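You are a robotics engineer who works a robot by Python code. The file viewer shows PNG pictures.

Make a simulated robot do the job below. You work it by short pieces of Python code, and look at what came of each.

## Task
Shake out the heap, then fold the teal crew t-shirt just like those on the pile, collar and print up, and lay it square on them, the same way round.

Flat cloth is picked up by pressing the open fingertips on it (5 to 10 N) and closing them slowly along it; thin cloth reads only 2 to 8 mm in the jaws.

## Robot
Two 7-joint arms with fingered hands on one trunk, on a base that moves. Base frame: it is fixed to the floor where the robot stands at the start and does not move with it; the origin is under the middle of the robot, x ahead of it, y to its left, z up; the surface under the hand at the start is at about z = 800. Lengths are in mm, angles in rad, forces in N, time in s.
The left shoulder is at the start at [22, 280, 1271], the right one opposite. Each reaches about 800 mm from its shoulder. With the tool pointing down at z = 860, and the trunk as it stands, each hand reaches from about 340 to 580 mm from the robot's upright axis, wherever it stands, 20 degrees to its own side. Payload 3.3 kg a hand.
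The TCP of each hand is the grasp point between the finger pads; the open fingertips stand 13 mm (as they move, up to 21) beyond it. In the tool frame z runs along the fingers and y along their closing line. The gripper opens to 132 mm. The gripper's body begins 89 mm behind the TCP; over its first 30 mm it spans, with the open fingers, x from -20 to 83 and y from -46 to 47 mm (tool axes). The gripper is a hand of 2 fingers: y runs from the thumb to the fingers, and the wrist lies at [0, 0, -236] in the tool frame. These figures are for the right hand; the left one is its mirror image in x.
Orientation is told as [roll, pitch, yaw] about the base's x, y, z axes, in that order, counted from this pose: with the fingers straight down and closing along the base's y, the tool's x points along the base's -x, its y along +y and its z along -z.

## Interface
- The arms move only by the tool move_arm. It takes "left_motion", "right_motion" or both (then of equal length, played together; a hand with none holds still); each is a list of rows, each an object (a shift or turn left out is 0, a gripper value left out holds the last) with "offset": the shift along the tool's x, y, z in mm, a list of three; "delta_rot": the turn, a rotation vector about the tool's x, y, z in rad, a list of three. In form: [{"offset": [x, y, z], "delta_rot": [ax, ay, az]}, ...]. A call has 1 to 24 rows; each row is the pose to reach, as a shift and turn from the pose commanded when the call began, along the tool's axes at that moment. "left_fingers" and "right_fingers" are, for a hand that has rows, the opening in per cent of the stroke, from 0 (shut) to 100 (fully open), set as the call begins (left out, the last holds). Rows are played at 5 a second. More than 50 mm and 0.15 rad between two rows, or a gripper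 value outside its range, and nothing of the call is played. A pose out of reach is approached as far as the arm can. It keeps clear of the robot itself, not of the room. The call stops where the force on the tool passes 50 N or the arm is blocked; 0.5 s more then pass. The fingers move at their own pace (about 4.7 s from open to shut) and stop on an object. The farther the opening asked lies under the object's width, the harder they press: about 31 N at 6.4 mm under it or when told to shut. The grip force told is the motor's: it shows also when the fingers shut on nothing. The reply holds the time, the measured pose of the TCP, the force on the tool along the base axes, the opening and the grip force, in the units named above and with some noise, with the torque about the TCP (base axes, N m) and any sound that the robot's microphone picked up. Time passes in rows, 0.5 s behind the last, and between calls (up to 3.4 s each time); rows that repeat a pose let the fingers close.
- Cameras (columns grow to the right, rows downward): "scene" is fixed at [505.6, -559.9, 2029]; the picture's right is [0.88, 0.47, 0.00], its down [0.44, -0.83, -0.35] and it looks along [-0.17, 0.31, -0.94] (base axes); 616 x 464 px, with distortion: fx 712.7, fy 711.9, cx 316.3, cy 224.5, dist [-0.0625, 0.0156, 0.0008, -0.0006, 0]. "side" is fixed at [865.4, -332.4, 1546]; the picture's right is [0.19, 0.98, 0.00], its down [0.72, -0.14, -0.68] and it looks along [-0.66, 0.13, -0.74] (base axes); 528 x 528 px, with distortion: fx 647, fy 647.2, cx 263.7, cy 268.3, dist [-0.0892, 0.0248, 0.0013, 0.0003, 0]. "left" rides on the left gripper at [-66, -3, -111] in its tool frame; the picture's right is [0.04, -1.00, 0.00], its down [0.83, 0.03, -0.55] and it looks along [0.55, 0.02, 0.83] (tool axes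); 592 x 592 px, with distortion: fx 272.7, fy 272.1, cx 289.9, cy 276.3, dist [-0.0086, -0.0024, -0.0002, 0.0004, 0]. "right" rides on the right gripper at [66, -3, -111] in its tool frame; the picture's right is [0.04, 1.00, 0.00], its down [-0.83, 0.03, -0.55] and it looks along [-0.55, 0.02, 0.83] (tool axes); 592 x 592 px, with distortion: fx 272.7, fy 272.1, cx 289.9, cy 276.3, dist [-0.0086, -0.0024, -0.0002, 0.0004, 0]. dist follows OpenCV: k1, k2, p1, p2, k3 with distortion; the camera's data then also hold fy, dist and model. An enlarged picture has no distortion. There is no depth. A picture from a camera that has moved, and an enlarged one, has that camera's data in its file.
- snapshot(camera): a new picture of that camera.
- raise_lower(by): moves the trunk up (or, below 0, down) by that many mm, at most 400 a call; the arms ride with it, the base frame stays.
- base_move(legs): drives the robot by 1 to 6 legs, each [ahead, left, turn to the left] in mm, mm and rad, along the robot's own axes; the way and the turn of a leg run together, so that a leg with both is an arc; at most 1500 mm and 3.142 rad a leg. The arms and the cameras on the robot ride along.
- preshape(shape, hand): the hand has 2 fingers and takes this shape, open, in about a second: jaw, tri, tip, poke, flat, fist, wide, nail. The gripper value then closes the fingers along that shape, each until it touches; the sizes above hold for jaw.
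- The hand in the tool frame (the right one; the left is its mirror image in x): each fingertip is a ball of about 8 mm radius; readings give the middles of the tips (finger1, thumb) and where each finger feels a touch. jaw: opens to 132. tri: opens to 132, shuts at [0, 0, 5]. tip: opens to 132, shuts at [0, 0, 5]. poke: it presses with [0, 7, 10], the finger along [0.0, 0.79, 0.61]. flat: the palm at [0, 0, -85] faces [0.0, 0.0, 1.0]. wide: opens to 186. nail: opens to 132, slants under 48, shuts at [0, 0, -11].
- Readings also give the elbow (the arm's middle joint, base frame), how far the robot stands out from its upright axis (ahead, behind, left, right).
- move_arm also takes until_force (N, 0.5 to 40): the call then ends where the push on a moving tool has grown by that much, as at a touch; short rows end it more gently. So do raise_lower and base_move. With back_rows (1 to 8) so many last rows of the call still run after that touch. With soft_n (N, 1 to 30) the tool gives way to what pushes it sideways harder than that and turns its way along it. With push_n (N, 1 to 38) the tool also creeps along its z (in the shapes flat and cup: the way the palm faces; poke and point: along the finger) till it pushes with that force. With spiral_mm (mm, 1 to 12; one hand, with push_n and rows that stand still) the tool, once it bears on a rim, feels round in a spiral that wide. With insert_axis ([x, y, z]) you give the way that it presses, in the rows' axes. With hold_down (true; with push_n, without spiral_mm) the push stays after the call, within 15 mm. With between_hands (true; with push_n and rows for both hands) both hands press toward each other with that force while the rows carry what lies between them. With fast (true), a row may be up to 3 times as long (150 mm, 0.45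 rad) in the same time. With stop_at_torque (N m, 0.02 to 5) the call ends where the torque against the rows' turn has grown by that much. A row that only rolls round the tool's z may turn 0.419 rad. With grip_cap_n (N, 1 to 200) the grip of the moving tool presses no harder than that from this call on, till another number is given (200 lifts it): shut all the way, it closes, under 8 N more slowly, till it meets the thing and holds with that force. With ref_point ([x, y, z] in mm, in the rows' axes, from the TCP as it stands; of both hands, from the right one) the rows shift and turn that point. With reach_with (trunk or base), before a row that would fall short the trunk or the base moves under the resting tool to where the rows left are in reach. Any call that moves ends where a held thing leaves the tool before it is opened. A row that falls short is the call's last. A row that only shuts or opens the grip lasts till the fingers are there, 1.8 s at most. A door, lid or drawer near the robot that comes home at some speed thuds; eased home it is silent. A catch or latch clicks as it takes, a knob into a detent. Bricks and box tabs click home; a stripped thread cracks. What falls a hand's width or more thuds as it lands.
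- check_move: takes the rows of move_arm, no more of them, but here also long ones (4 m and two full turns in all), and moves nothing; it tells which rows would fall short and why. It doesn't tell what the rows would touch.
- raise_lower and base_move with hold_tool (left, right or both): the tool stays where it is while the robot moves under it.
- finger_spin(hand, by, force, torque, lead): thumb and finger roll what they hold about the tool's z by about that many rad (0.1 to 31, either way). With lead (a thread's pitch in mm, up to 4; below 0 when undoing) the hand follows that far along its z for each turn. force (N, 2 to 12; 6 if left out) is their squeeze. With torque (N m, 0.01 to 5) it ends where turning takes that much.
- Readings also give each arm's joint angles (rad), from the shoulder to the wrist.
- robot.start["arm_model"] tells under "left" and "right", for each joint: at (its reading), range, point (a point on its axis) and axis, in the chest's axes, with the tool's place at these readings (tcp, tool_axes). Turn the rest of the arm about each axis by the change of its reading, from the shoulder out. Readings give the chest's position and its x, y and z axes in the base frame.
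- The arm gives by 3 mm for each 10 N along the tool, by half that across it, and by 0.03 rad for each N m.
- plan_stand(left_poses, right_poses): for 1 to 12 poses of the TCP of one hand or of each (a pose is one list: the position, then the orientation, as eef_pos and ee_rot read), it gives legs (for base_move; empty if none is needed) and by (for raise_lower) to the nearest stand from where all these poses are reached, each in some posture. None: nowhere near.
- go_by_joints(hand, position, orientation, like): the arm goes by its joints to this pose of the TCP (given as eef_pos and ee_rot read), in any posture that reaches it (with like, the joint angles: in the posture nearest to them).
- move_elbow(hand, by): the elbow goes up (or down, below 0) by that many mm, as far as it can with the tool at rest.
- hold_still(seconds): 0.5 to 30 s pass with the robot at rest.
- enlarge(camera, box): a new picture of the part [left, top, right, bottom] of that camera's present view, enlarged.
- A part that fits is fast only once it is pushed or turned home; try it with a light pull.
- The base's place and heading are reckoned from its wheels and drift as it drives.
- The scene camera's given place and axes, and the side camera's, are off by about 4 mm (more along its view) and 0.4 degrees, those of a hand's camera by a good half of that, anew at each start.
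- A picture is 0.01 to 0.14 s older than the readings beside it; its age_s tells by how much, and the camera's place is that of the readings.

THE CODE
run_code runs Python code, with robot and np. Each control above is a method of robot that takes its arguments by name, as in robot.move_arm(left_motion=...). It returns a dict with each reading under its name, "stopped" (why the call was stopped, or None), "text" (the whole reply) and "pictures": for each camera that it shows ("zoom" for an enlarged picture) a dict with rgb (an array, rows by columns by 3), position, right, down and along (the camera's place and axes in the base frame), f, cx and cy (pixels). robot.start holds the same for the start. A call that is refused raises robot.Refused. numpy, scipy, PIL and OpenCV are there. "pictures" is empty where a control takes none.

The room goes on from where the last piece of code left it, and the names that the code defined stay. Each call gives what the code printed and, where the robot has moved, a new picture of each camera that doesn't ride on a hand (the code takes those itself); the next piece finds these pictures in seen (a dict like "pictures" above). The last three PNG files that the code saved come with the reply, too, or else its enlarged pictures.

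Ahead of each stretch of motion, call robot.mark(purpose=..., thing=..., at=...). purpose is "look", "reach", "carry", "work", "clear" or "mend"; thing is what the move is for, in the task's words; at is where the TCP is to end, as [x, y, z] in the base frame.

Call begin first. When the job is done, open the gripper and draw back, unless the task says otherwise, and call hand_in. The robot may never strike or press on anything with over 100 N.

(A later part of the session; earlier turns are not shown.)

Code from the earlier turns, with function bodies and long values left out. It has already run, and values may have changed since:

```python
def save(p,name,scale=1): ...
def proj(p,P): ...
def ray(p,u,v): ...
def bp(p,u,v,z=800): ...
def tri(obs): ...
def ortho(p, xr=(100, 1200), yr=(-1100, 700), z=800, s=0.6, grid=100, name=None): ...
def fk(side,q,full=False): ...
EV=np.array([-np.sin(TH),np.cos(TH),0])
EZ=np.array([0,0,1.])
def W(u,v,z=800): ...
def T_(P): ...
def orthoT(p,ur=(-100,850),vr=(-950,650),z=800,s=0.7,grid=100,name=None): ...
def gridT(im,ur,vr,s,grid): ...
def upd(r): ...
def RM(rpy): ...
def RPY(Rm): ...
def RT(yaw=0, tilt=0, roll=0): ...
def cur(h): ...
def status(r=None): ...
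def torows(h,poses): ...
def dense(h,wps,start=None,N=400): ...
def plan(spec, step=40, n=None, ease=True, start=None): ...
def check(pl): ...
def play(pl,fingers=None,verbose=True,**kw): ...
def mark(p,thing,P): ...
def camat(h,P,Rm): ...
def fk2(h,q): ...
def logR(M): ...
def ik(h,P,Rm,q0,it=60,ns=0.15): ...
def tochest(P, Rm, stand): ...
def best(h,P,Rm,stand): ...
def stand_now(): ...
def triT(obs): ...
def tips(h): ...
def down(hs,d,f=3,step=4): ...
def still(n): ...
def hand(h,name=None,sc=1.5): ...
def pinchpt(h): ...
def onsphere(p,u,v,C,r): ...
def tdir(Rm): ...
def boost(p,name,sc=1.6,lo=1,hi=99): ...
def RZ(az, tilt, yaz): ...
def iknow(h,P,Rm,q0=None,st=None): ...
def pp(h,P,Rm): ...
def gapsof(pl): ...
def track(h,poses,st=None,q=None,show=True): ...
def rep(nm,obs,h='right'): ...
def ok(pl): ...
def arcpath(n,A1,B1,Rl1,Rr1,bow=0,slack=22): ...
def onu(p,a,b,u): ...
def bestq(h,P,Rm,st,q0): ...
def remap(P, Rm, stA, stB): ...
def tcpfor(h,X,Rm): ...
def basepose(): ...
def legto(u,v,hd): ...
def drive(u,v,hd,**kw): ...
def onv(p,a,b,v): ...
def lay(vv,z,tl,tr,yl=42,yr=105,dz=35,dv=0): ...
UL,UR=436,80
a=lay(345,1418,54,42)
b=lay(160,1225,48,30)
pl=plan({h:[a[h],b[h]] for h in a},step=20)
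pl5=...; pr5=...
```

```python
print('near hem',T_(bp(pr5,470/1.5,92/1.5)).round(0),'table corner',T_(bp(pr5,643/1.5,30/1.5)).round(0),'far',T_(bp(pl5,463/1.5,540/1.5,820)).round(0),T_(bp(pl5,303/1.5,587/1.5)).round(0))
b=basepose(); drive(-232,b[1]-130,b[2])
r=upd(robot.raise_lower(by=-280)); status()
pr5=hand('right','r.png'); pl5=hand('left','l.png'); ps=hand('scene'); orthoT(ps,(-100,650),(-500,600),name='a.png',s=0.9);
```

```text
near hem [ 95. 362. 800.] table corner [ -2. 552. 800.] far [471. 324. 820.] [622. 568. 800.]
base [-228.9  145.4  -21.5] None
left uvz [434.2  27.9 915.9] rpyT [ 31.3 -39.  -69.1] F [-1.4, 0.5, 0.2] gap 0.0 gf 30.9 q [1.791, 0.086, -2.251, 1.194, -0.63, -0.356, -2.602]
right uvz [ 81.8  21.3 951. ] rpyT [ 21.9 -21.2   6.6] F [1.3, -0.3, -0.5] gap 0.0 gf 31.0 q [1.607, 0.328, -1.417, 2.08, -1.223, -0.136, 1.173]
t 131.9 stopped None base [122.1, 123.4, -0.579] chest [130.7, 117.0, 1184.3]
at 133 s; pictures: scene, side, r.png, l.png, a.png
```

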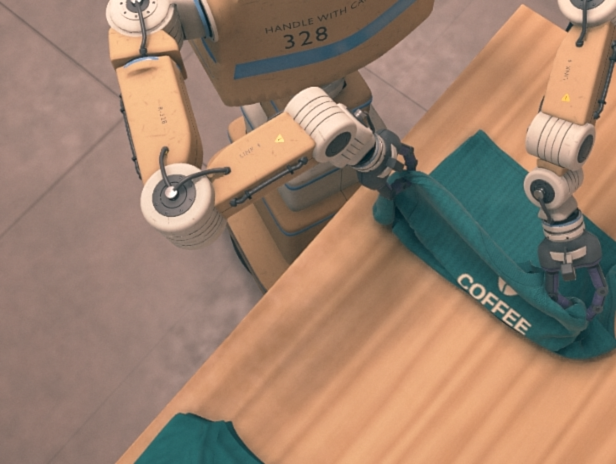

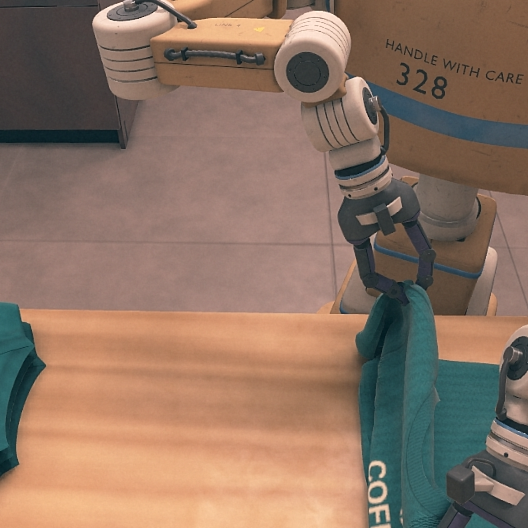

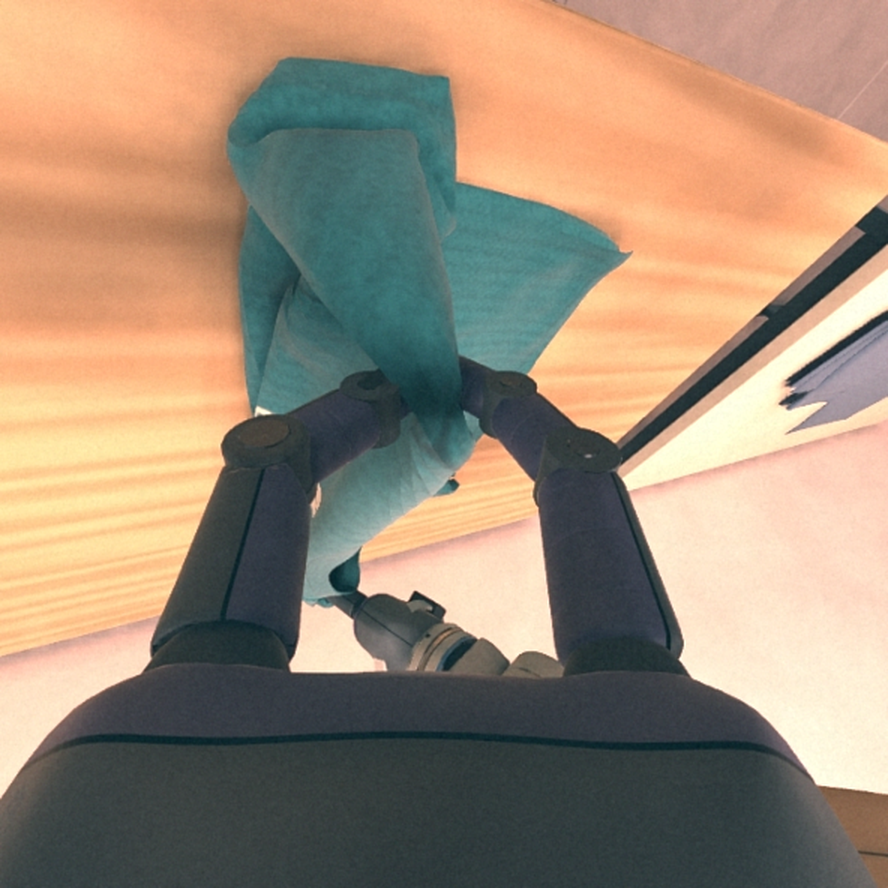

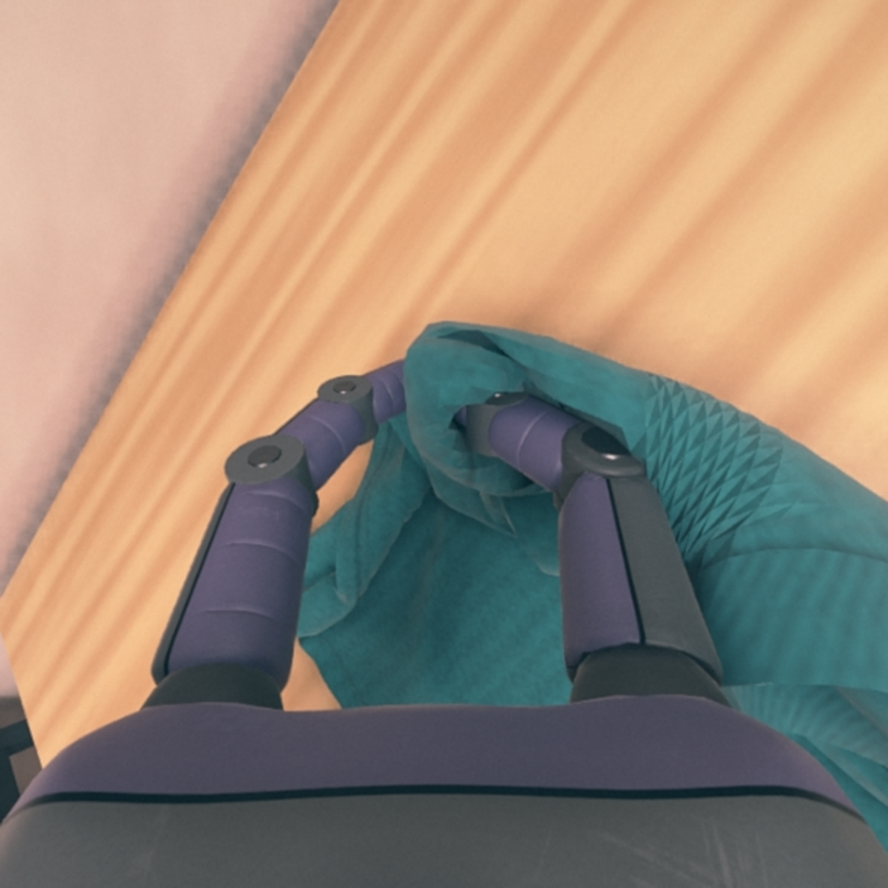

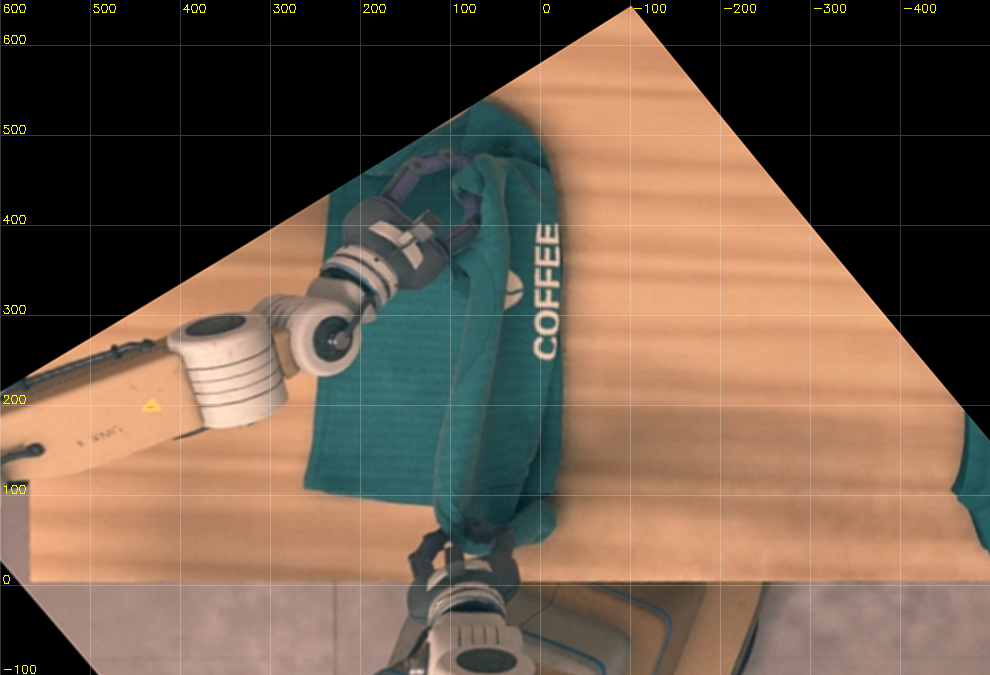

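```python
b=basepose(); drive(-250,b[1]-295,b[2]); status()
pr5=hand('right','r.png'); pl5=hand('left','l.png'); ps=hand('scene'); orthoT(ps,(-100,650),(-500,600),name='a.png',s=0.9);
```

```text
base [-248.9 -155.2  -21.6] None
left uvz [ 413.9 -273.7  914.6] rpyT [ 31.2 -38.9 -69.2] F [-1.6, 0.8, -0.3] gap 0.0 gf 30.8 q [1.787, 0.084, -2.251, 1.189, -0.63, -0.354, -2.604]
right uvz [  61.8 -278.2  950. ] rpyT [ 22.1 -21.2   6.3] F [1.1, -0.5, -0.4] gap 0.0 gf 31.4 q [1.606, 0.33, -1.417, 2.08, -1.222, -0.138, 1.171]
t 135.2 stopped None base [41.8, -167.1, -0.58] chest [51.3, -171.7, 1184.3]
at 136 s; pictures: scene, side, r.png, l.png, a.png
```

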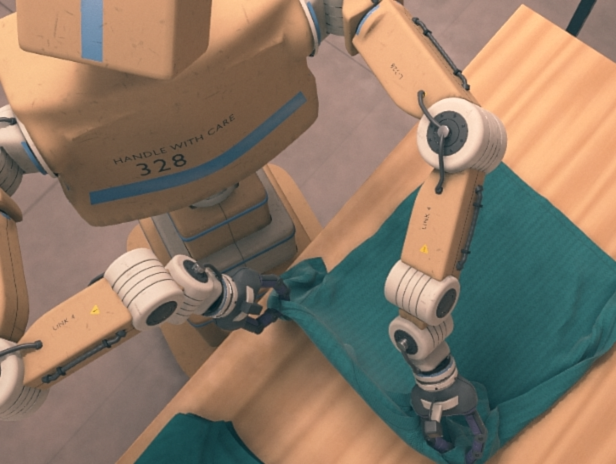

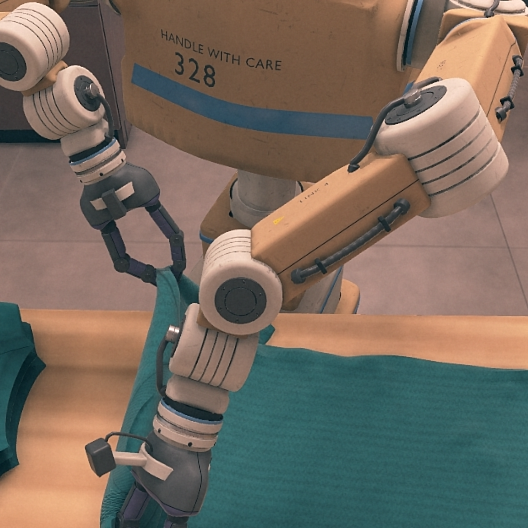

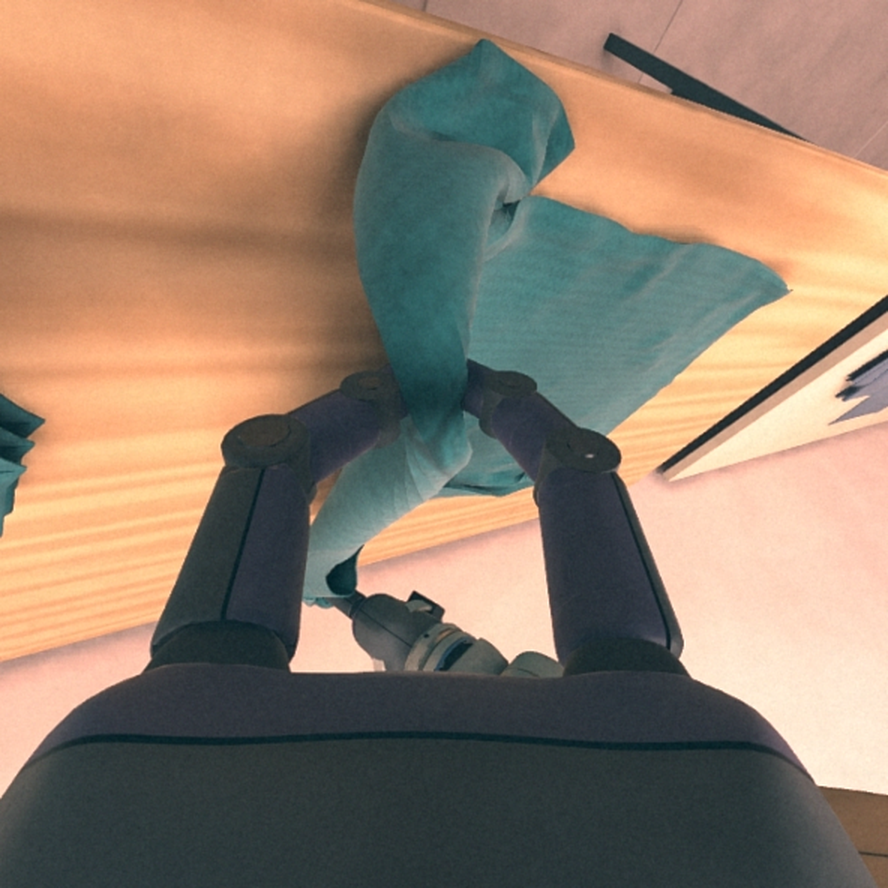

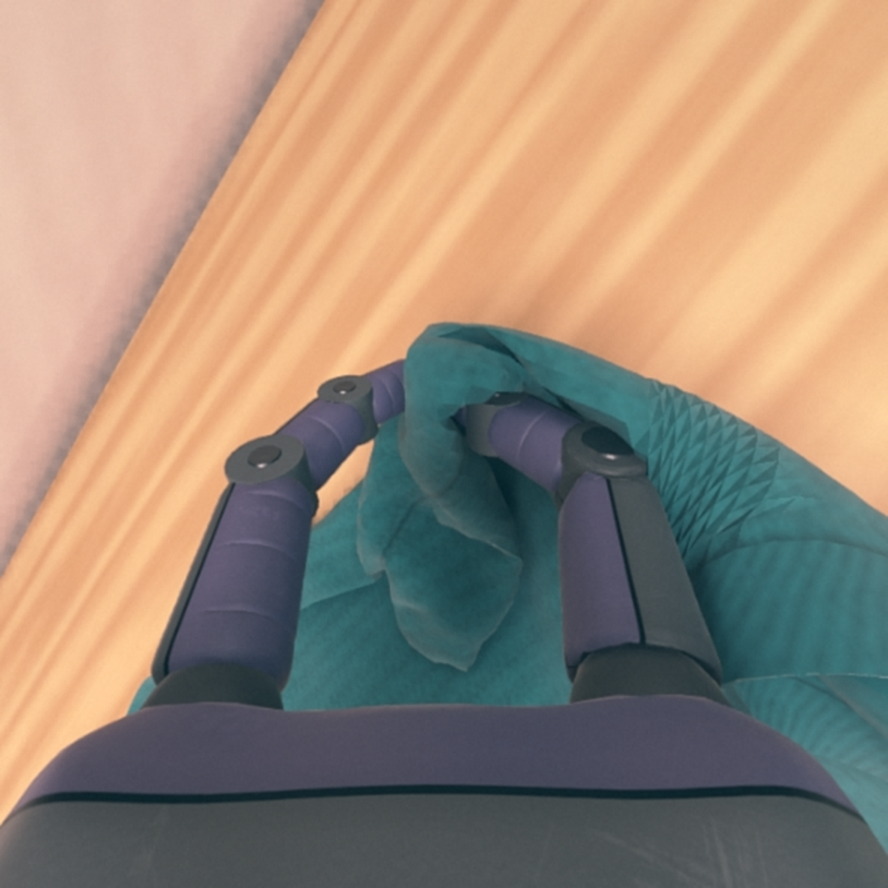

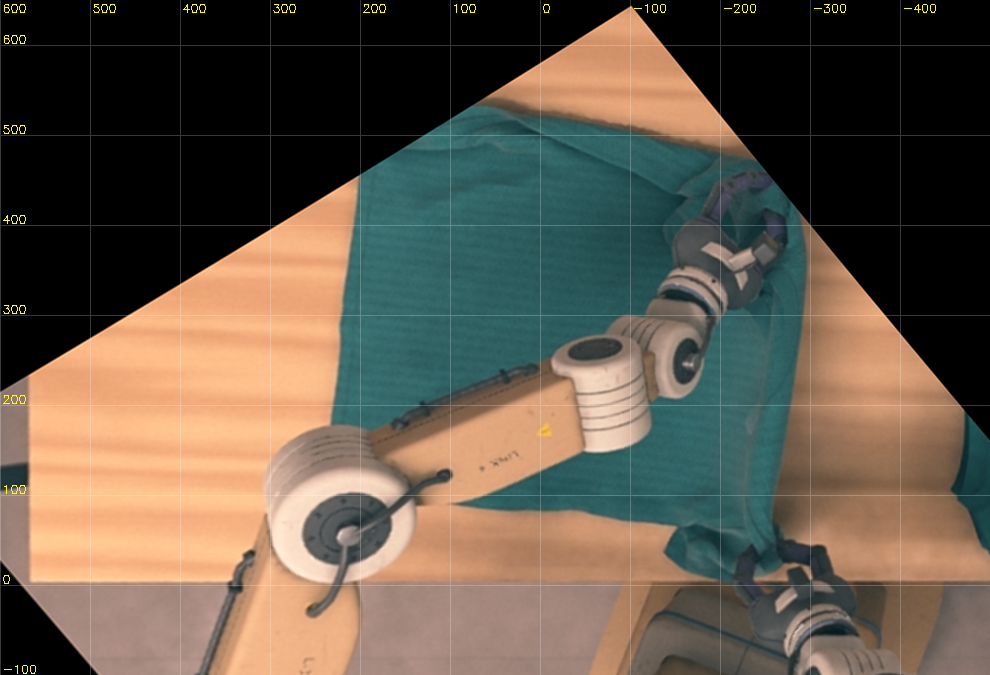

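```python
Rl=cur('left')[1]; Rr=cur('right')[1]
spec={'left':[tcpfor('left',W(422,-305,865),Rl),tcpfor('left',W(420,-322,822),Rl)],'right':[tcpfor('right',W(68,-320,880),Rr),tcpfor('right',W(72,-342,822),Rr)]}
pl=plan(spec,step=15); print(gapsof(pl))
if ok(pl):
    r=play(pl)
    pr5=hand('right','r.png'); pl5=hand('left','l.png'); ps=hand('scene'); orthoT(ps,(-100,650),(-500,600),name='a.png',s=0.9);
```

```text
[356, 356, 356, 356, 355, 354, 353, 352, 350, 349, 348]
11 rows; every row is in reach
left fingertips at the last pose, as now bent (base frame): [[670.0, -462.0, 826.0], [656.0, -469.0, 820.0]]
right fingertips at the last pose, as now bent (base frame): [[319.0, -408.0, 823.0], [319.0, -422.0, 820.0]]
left uvz [ 416.  -320.8  826.6] rpyT [ 31.3 -38.9 -69.1] F [-1.4, 0.7, 0.5] gap 0.0 gf 30.3 q [1.461, -0.183, -2.334, 0.606, -0.506, -0.222, -2.712]
right uvz [  70.5 -345.3  827.9] rpyT [ 22.1 -21.2   6.4] F [0.5, 0.0, -0.1] gap 0.0 gf 31.0 q [1.297, 0.534, -1.541, 1.909, -0.99, -0.269, 0.651]
t 138.9 stopped None base [41.9, -167.0, -0.579] chest [50.8, -171.8, 1184.3]
at 139 s; pictures: scene, side, r.png, l.png, a.png
```

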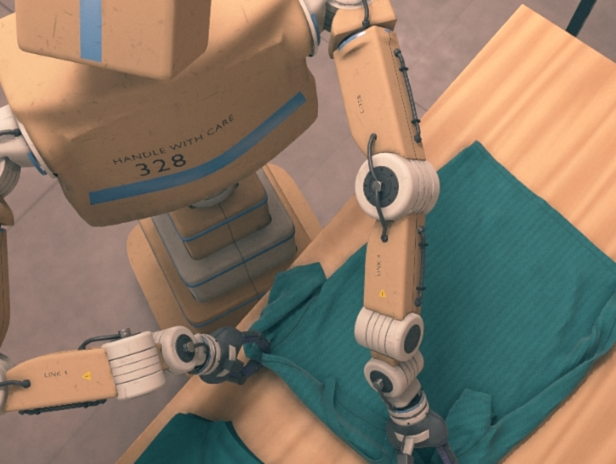

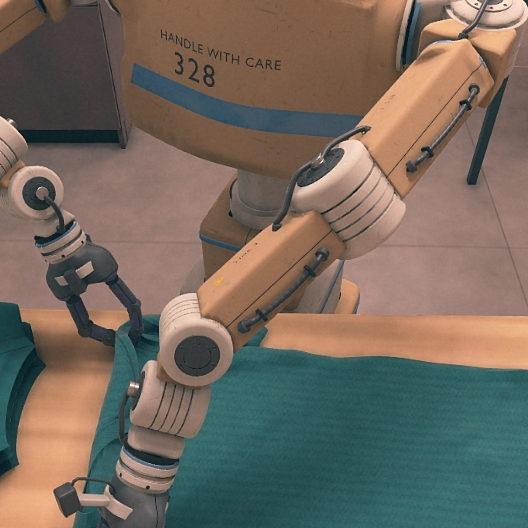

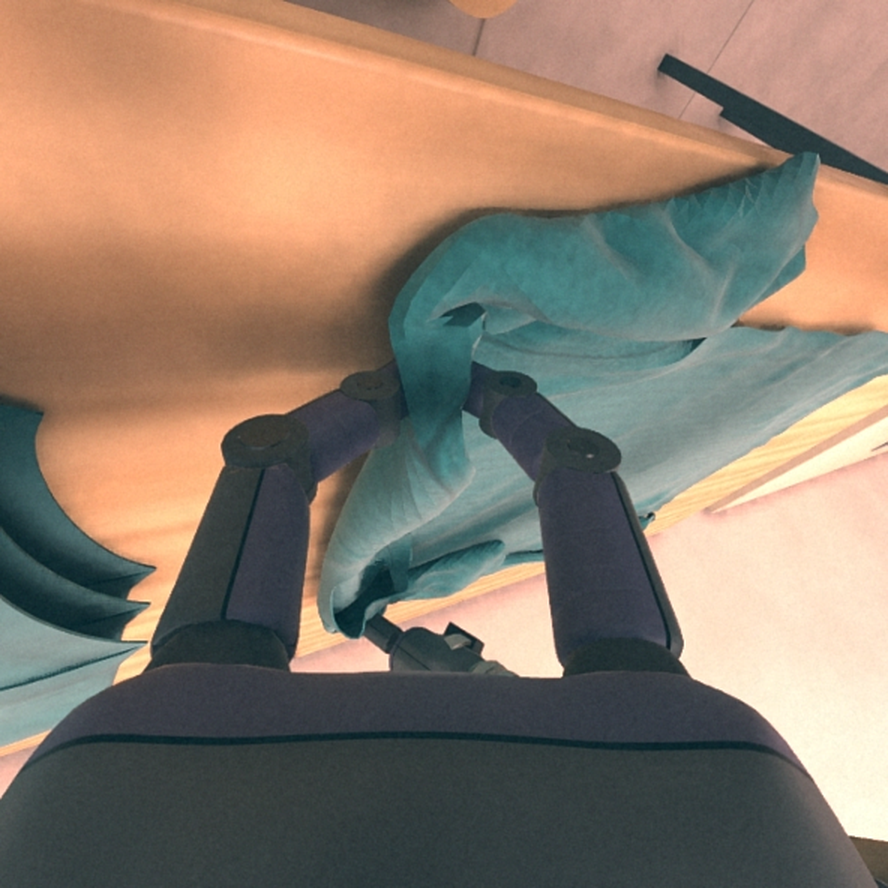

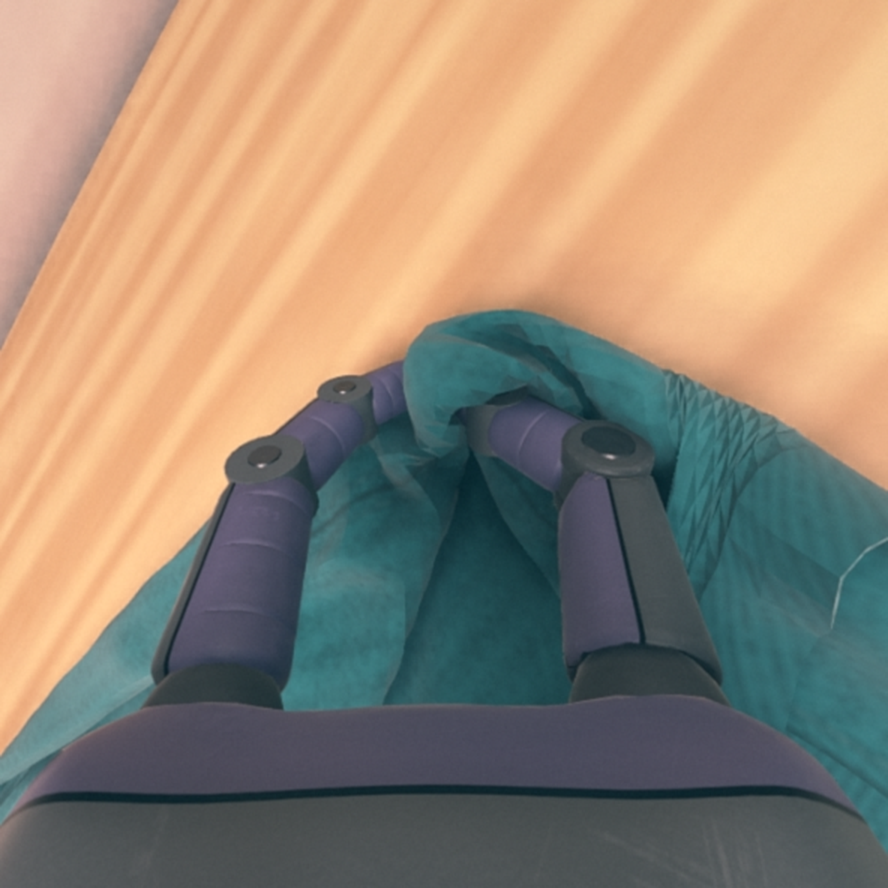

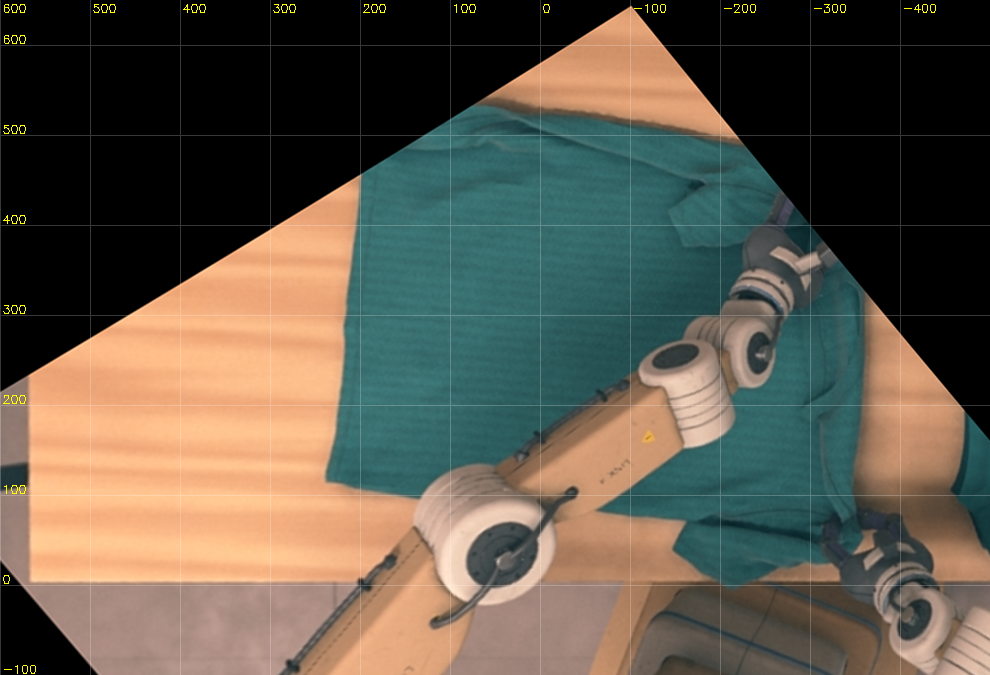

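```python
Pl,Rl=cur('left'); Pr,Rr=cur('right')
SB=(-175,-70,-6,1184); now=stand_now()
tl=remap(W(370,130,1090),RT(-6,5),SB,now); tr=remap(W(240,-330,1060),RT(-6,0),SB,now)
print(T_(tl[0]).round(0),T_(tr[0]).round(0))
pl=plan({'left':[(Pl-tdir(Rl)*45+EZ*25,Rl),(Pl-tdir(Rl)*70+EZ*90,Rl),tl],'right':[(Pr-tdir(Rr)*45+EZ*15,Rr),(Pr-tdir(Rr)*70+EZ*70,Rr),tr]},step=35)
for h in pl: track(h,pl[h])
if ok(pl):
    mark('clear','teal t-shirt laid face down',tr[0])
    r=upd(robot.move_arm(left_motion=still(5),right_motion=still(5),left_fingers=32,right_fingers=32))
    r=play(pl,fingers={'left':40,'right':40})
    pr5=hand('right','r.png'); pl5=hand('left','l.png'); ps=hand('scene'); orthoT(ps,(-100,650),(-500,600),name='a.png',s=0.9);
```

```text
[ 340. -111. 1090.] [  91. -520. 1060.]
left maxerr 9.2 minmargin 0.00 qend [ 2.15 -0.03 -2.57  0.63 -1.42  1.08 -2.65]
right maxerr 0.0 minmargin 0.25 qend [ 2.33  0.19 -2.32  1.37 -1.19  0.84  1.05]
15 rows; left hand would fall short: row 15 (row 15: joint 3 at its end (1 is at the shoulder); short by 16.0 mm and 0.052 rad; the last pose is in reach with the trunk moved by 50.0 mm; with reach_with the robot looks for a place from which the rows are in reach)
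left fingertips at the last pose, as now bent (base frame): [[632.0, -235.0, 1083.0], [623.0, -249.0, 1085.0]]
right fingertips at the last pose, as now bent (base frame): [[305.0, -586.0, 1052.0], [297.0, -598.0, 1054.0]]
at 139 s; pictures: scene, side
```

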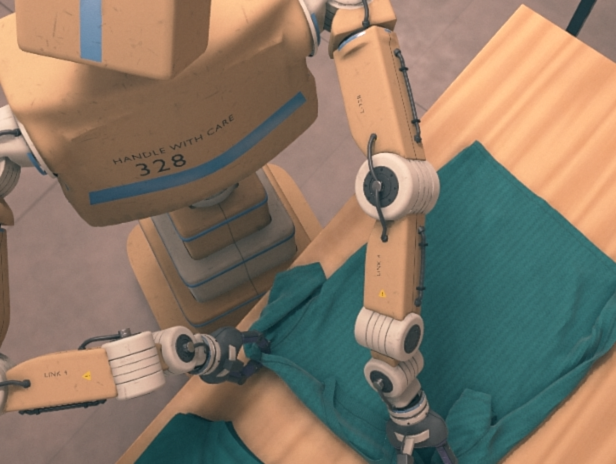

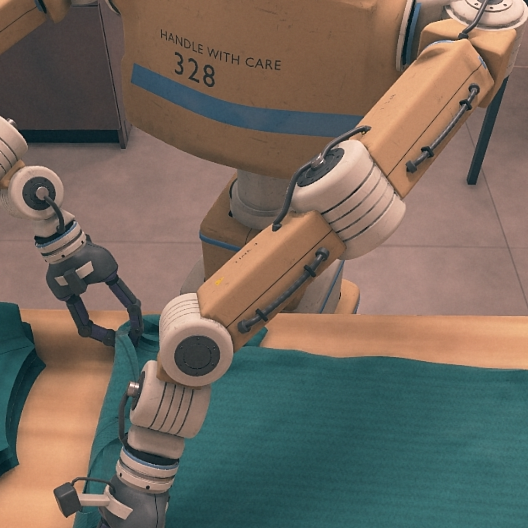

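```python
tl=remap(W(400,160,1060),RT(-6,25),SB,now); tr=remap(W(240,-330,1040),RT(-6,0),SB,now)
pl=plan({'left':[(Pl-tdir(Rl)*45+EZ*25,Rl),(Pl-tdir(Rl)*70+EZ*90,Rl),tl],'right':[(Pr-tdir(Rr)*45+EZ*15,Rr),(Pr-tdir(Rr)*70+EZ*70,Rr),tr]},step=35)
if ok(pl):
    mark('clear','teal t-shirt laid face down',tr[0])
    r=upd(robot.move_arm(left_motion=still(5),right_motion=still(5),left_fingers=32,right_fingers=32))
    r=play(pl,fingers={'left':40,'right':40})
    pr5=hand('right','r.png'); pl5=hand('left','l.png'); ps=hand('scene'); orthoT(ps,(-100,650),(-500,600),name='a.png',s=0.9);
```

```text
13 rows; every row is in reach
left fingertips at the last pose, as now bent (base frame): [[674.0, -224.0, 1054.0], [665.0, -237.0, 1056.0]]
right fingertips at the last pose, as now bent (base frame): [[305.0, -586.0, 1032.0], [297.0, -598.0, 1034.0]]
left uvz [ 376.   -90.5 1058.2] rpyT [  0.3 -25.1 -21.9] F [-0.3, 0.1, 0.1] gap 52.8 gf 0.0 q [2.196, 0.504, -2.018, 1.401, -1.227, 0.192, -2.246]
right uvz [  91.6 -519.5 1039.3] rpyT [  0.2  -0.1 -21.5] F [0.3, 0.2, 0.0] gap 53.4 gf 0.1 q [2.283, 0.248, -2.185, 1.395, -1.283, 0.717, 1.045]
t 145.3 stopped None base [41.9, -167.0, -0.579] chest [51.6, -170.6, 1184.2]
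at 145 s; pictures: scene, side, r.png, l.png, a.png
```

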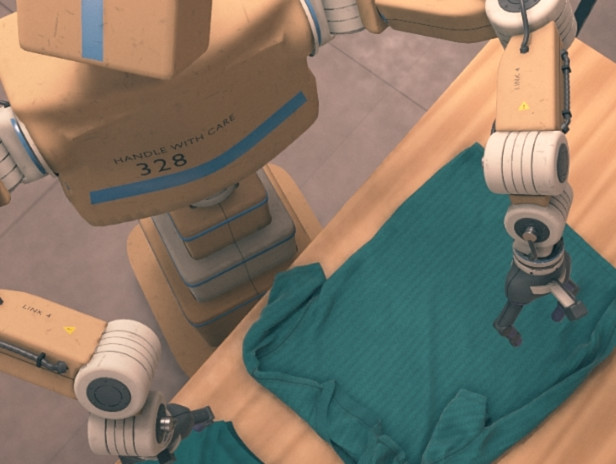

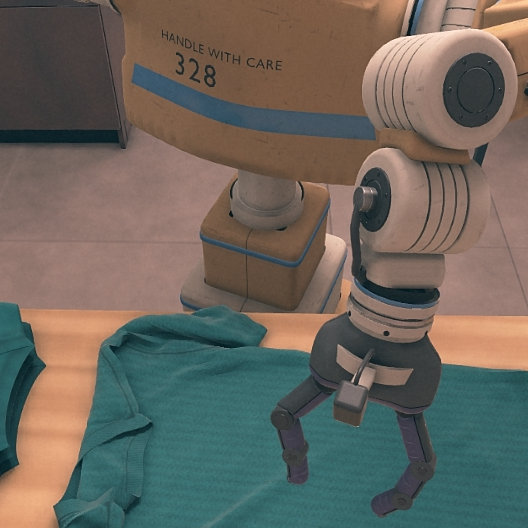

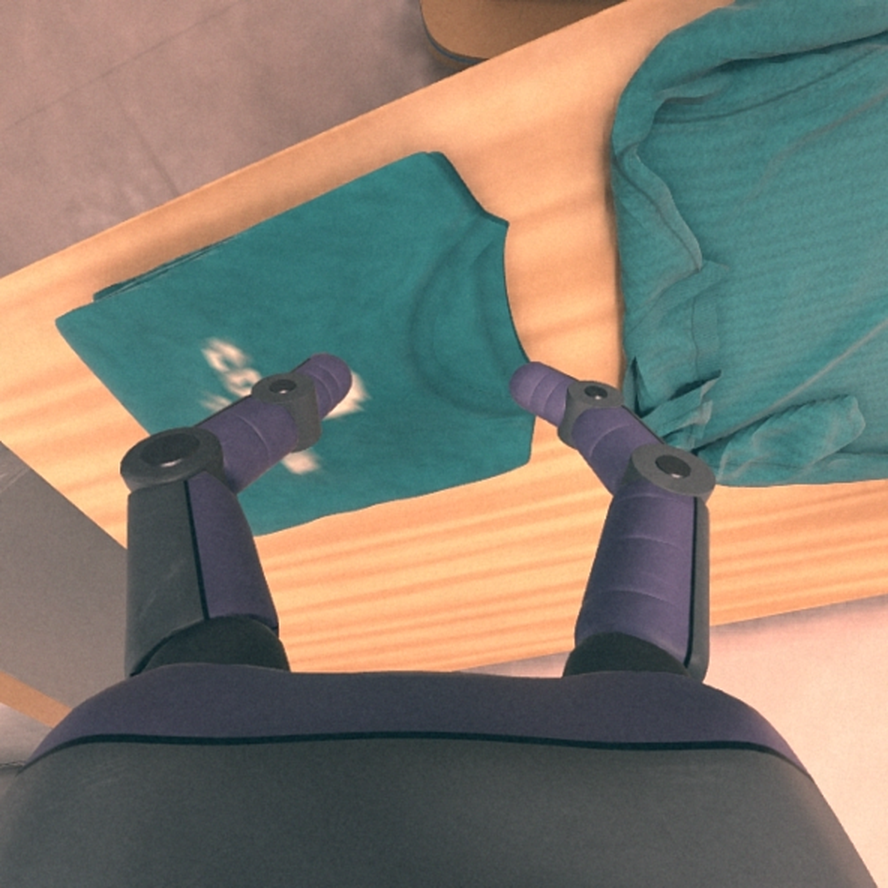

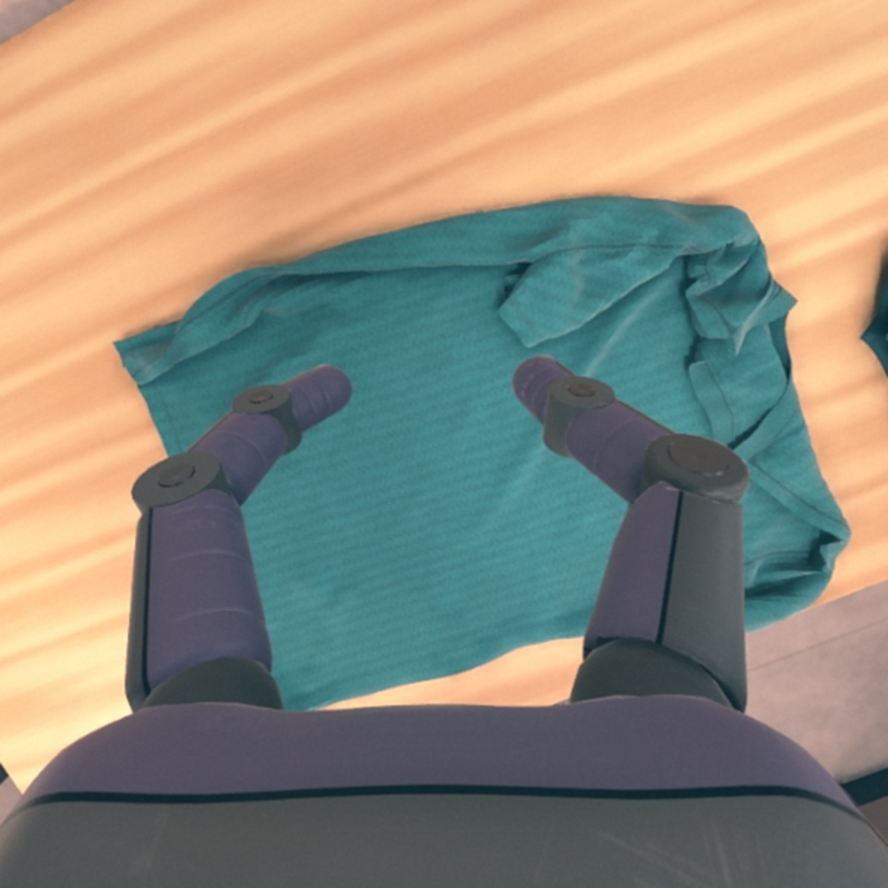

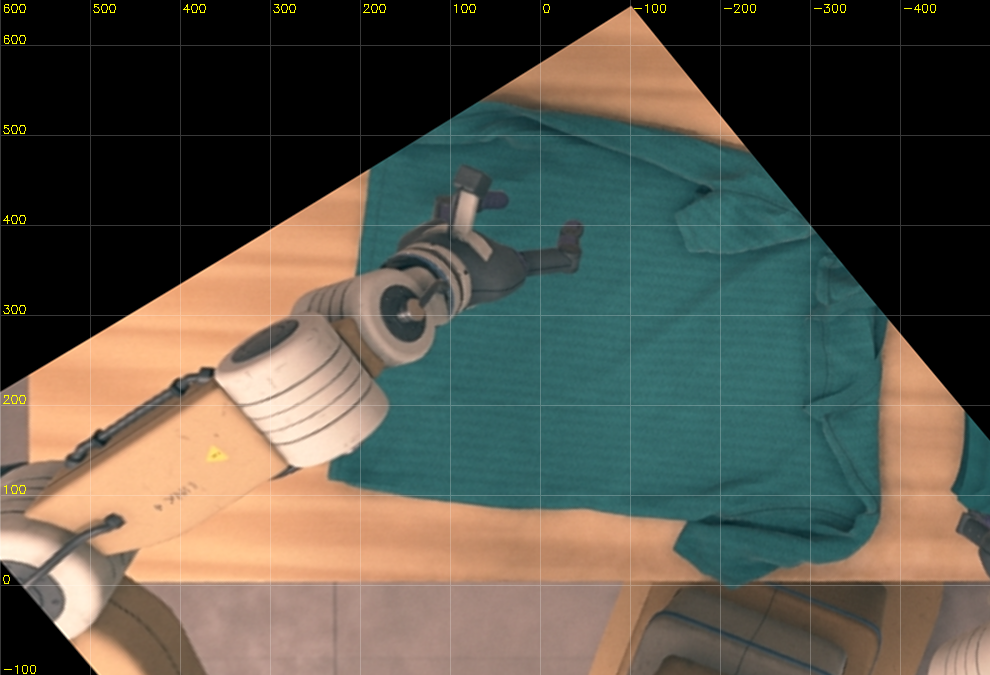

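```python
orthoT(pl5,(-30,620),(-480,300),z=806,s=1.3,grid=50,name='a.png')
zl=robot.enlarge(camera='left',box=[320,110,592,382])['pictures']['zoom']
orthoT(zl,(120,520),(-450,-100),z=812,s=2.6,grid=50,name='b.png')
zr=robot.enlarge(camera='right',box=[340,0,592,340])['pictures']['zoom']
orthoT(zr,(-20,480),(-480,-130),z=812,s=2.1,grid=50,name='c.png');
```

```text
at 145 s; pictures: a.png, b.png, c.png
```

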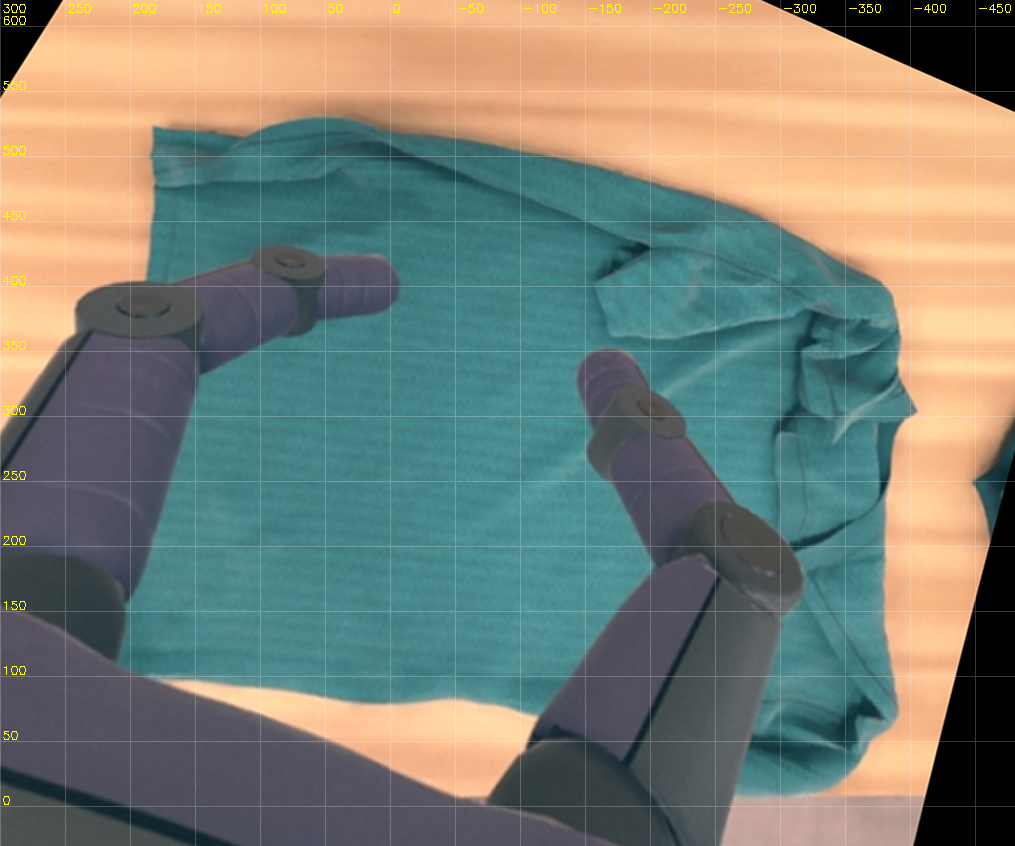

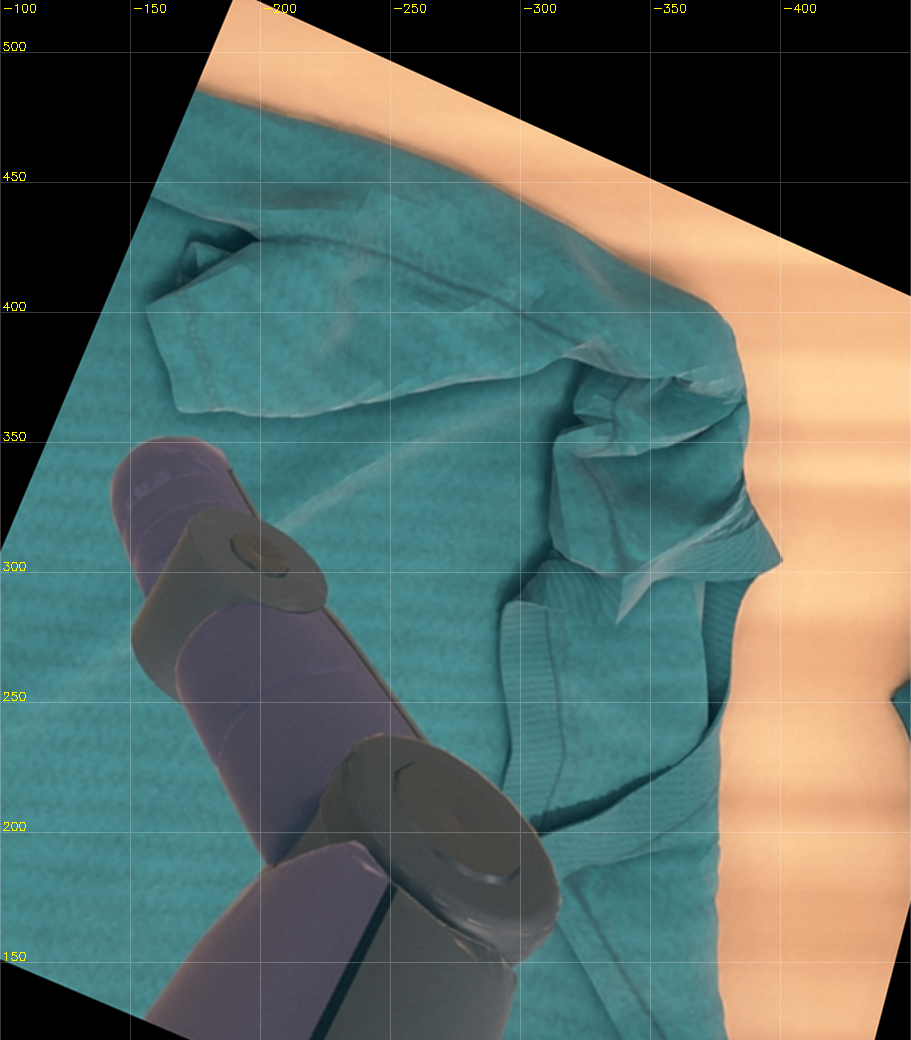

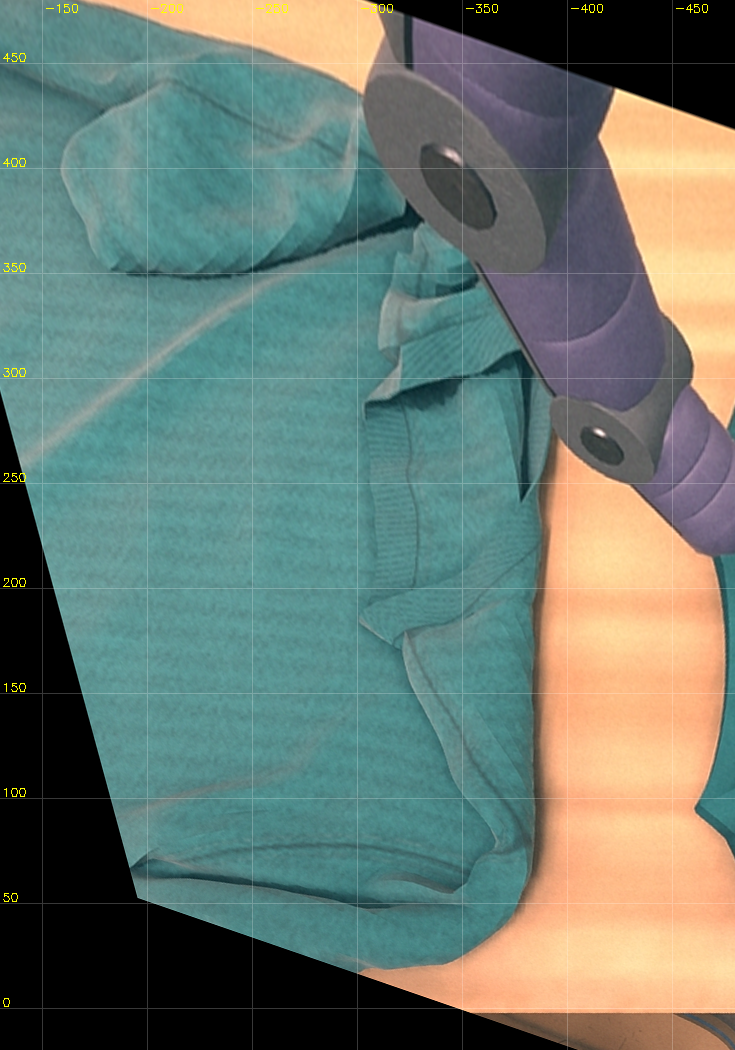

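```python
zl=robot.enlarge(camera='left',box=[420,130,580,340])['pictures']['zoom']; save(zl,'a.png',1.6)
zr=robot.enlarge(camera='right',box=[370,130,540,320])['pictures']['zoom']; save(zr,'b.png',1.6)
zs=robot.enlarge(camera='side',box=[30,330,228,528])['pictures']['zoom']; save(zs,'c.png',1.6)
```

```text
at 145 s; pictures: a.png, b.png, c.png
```

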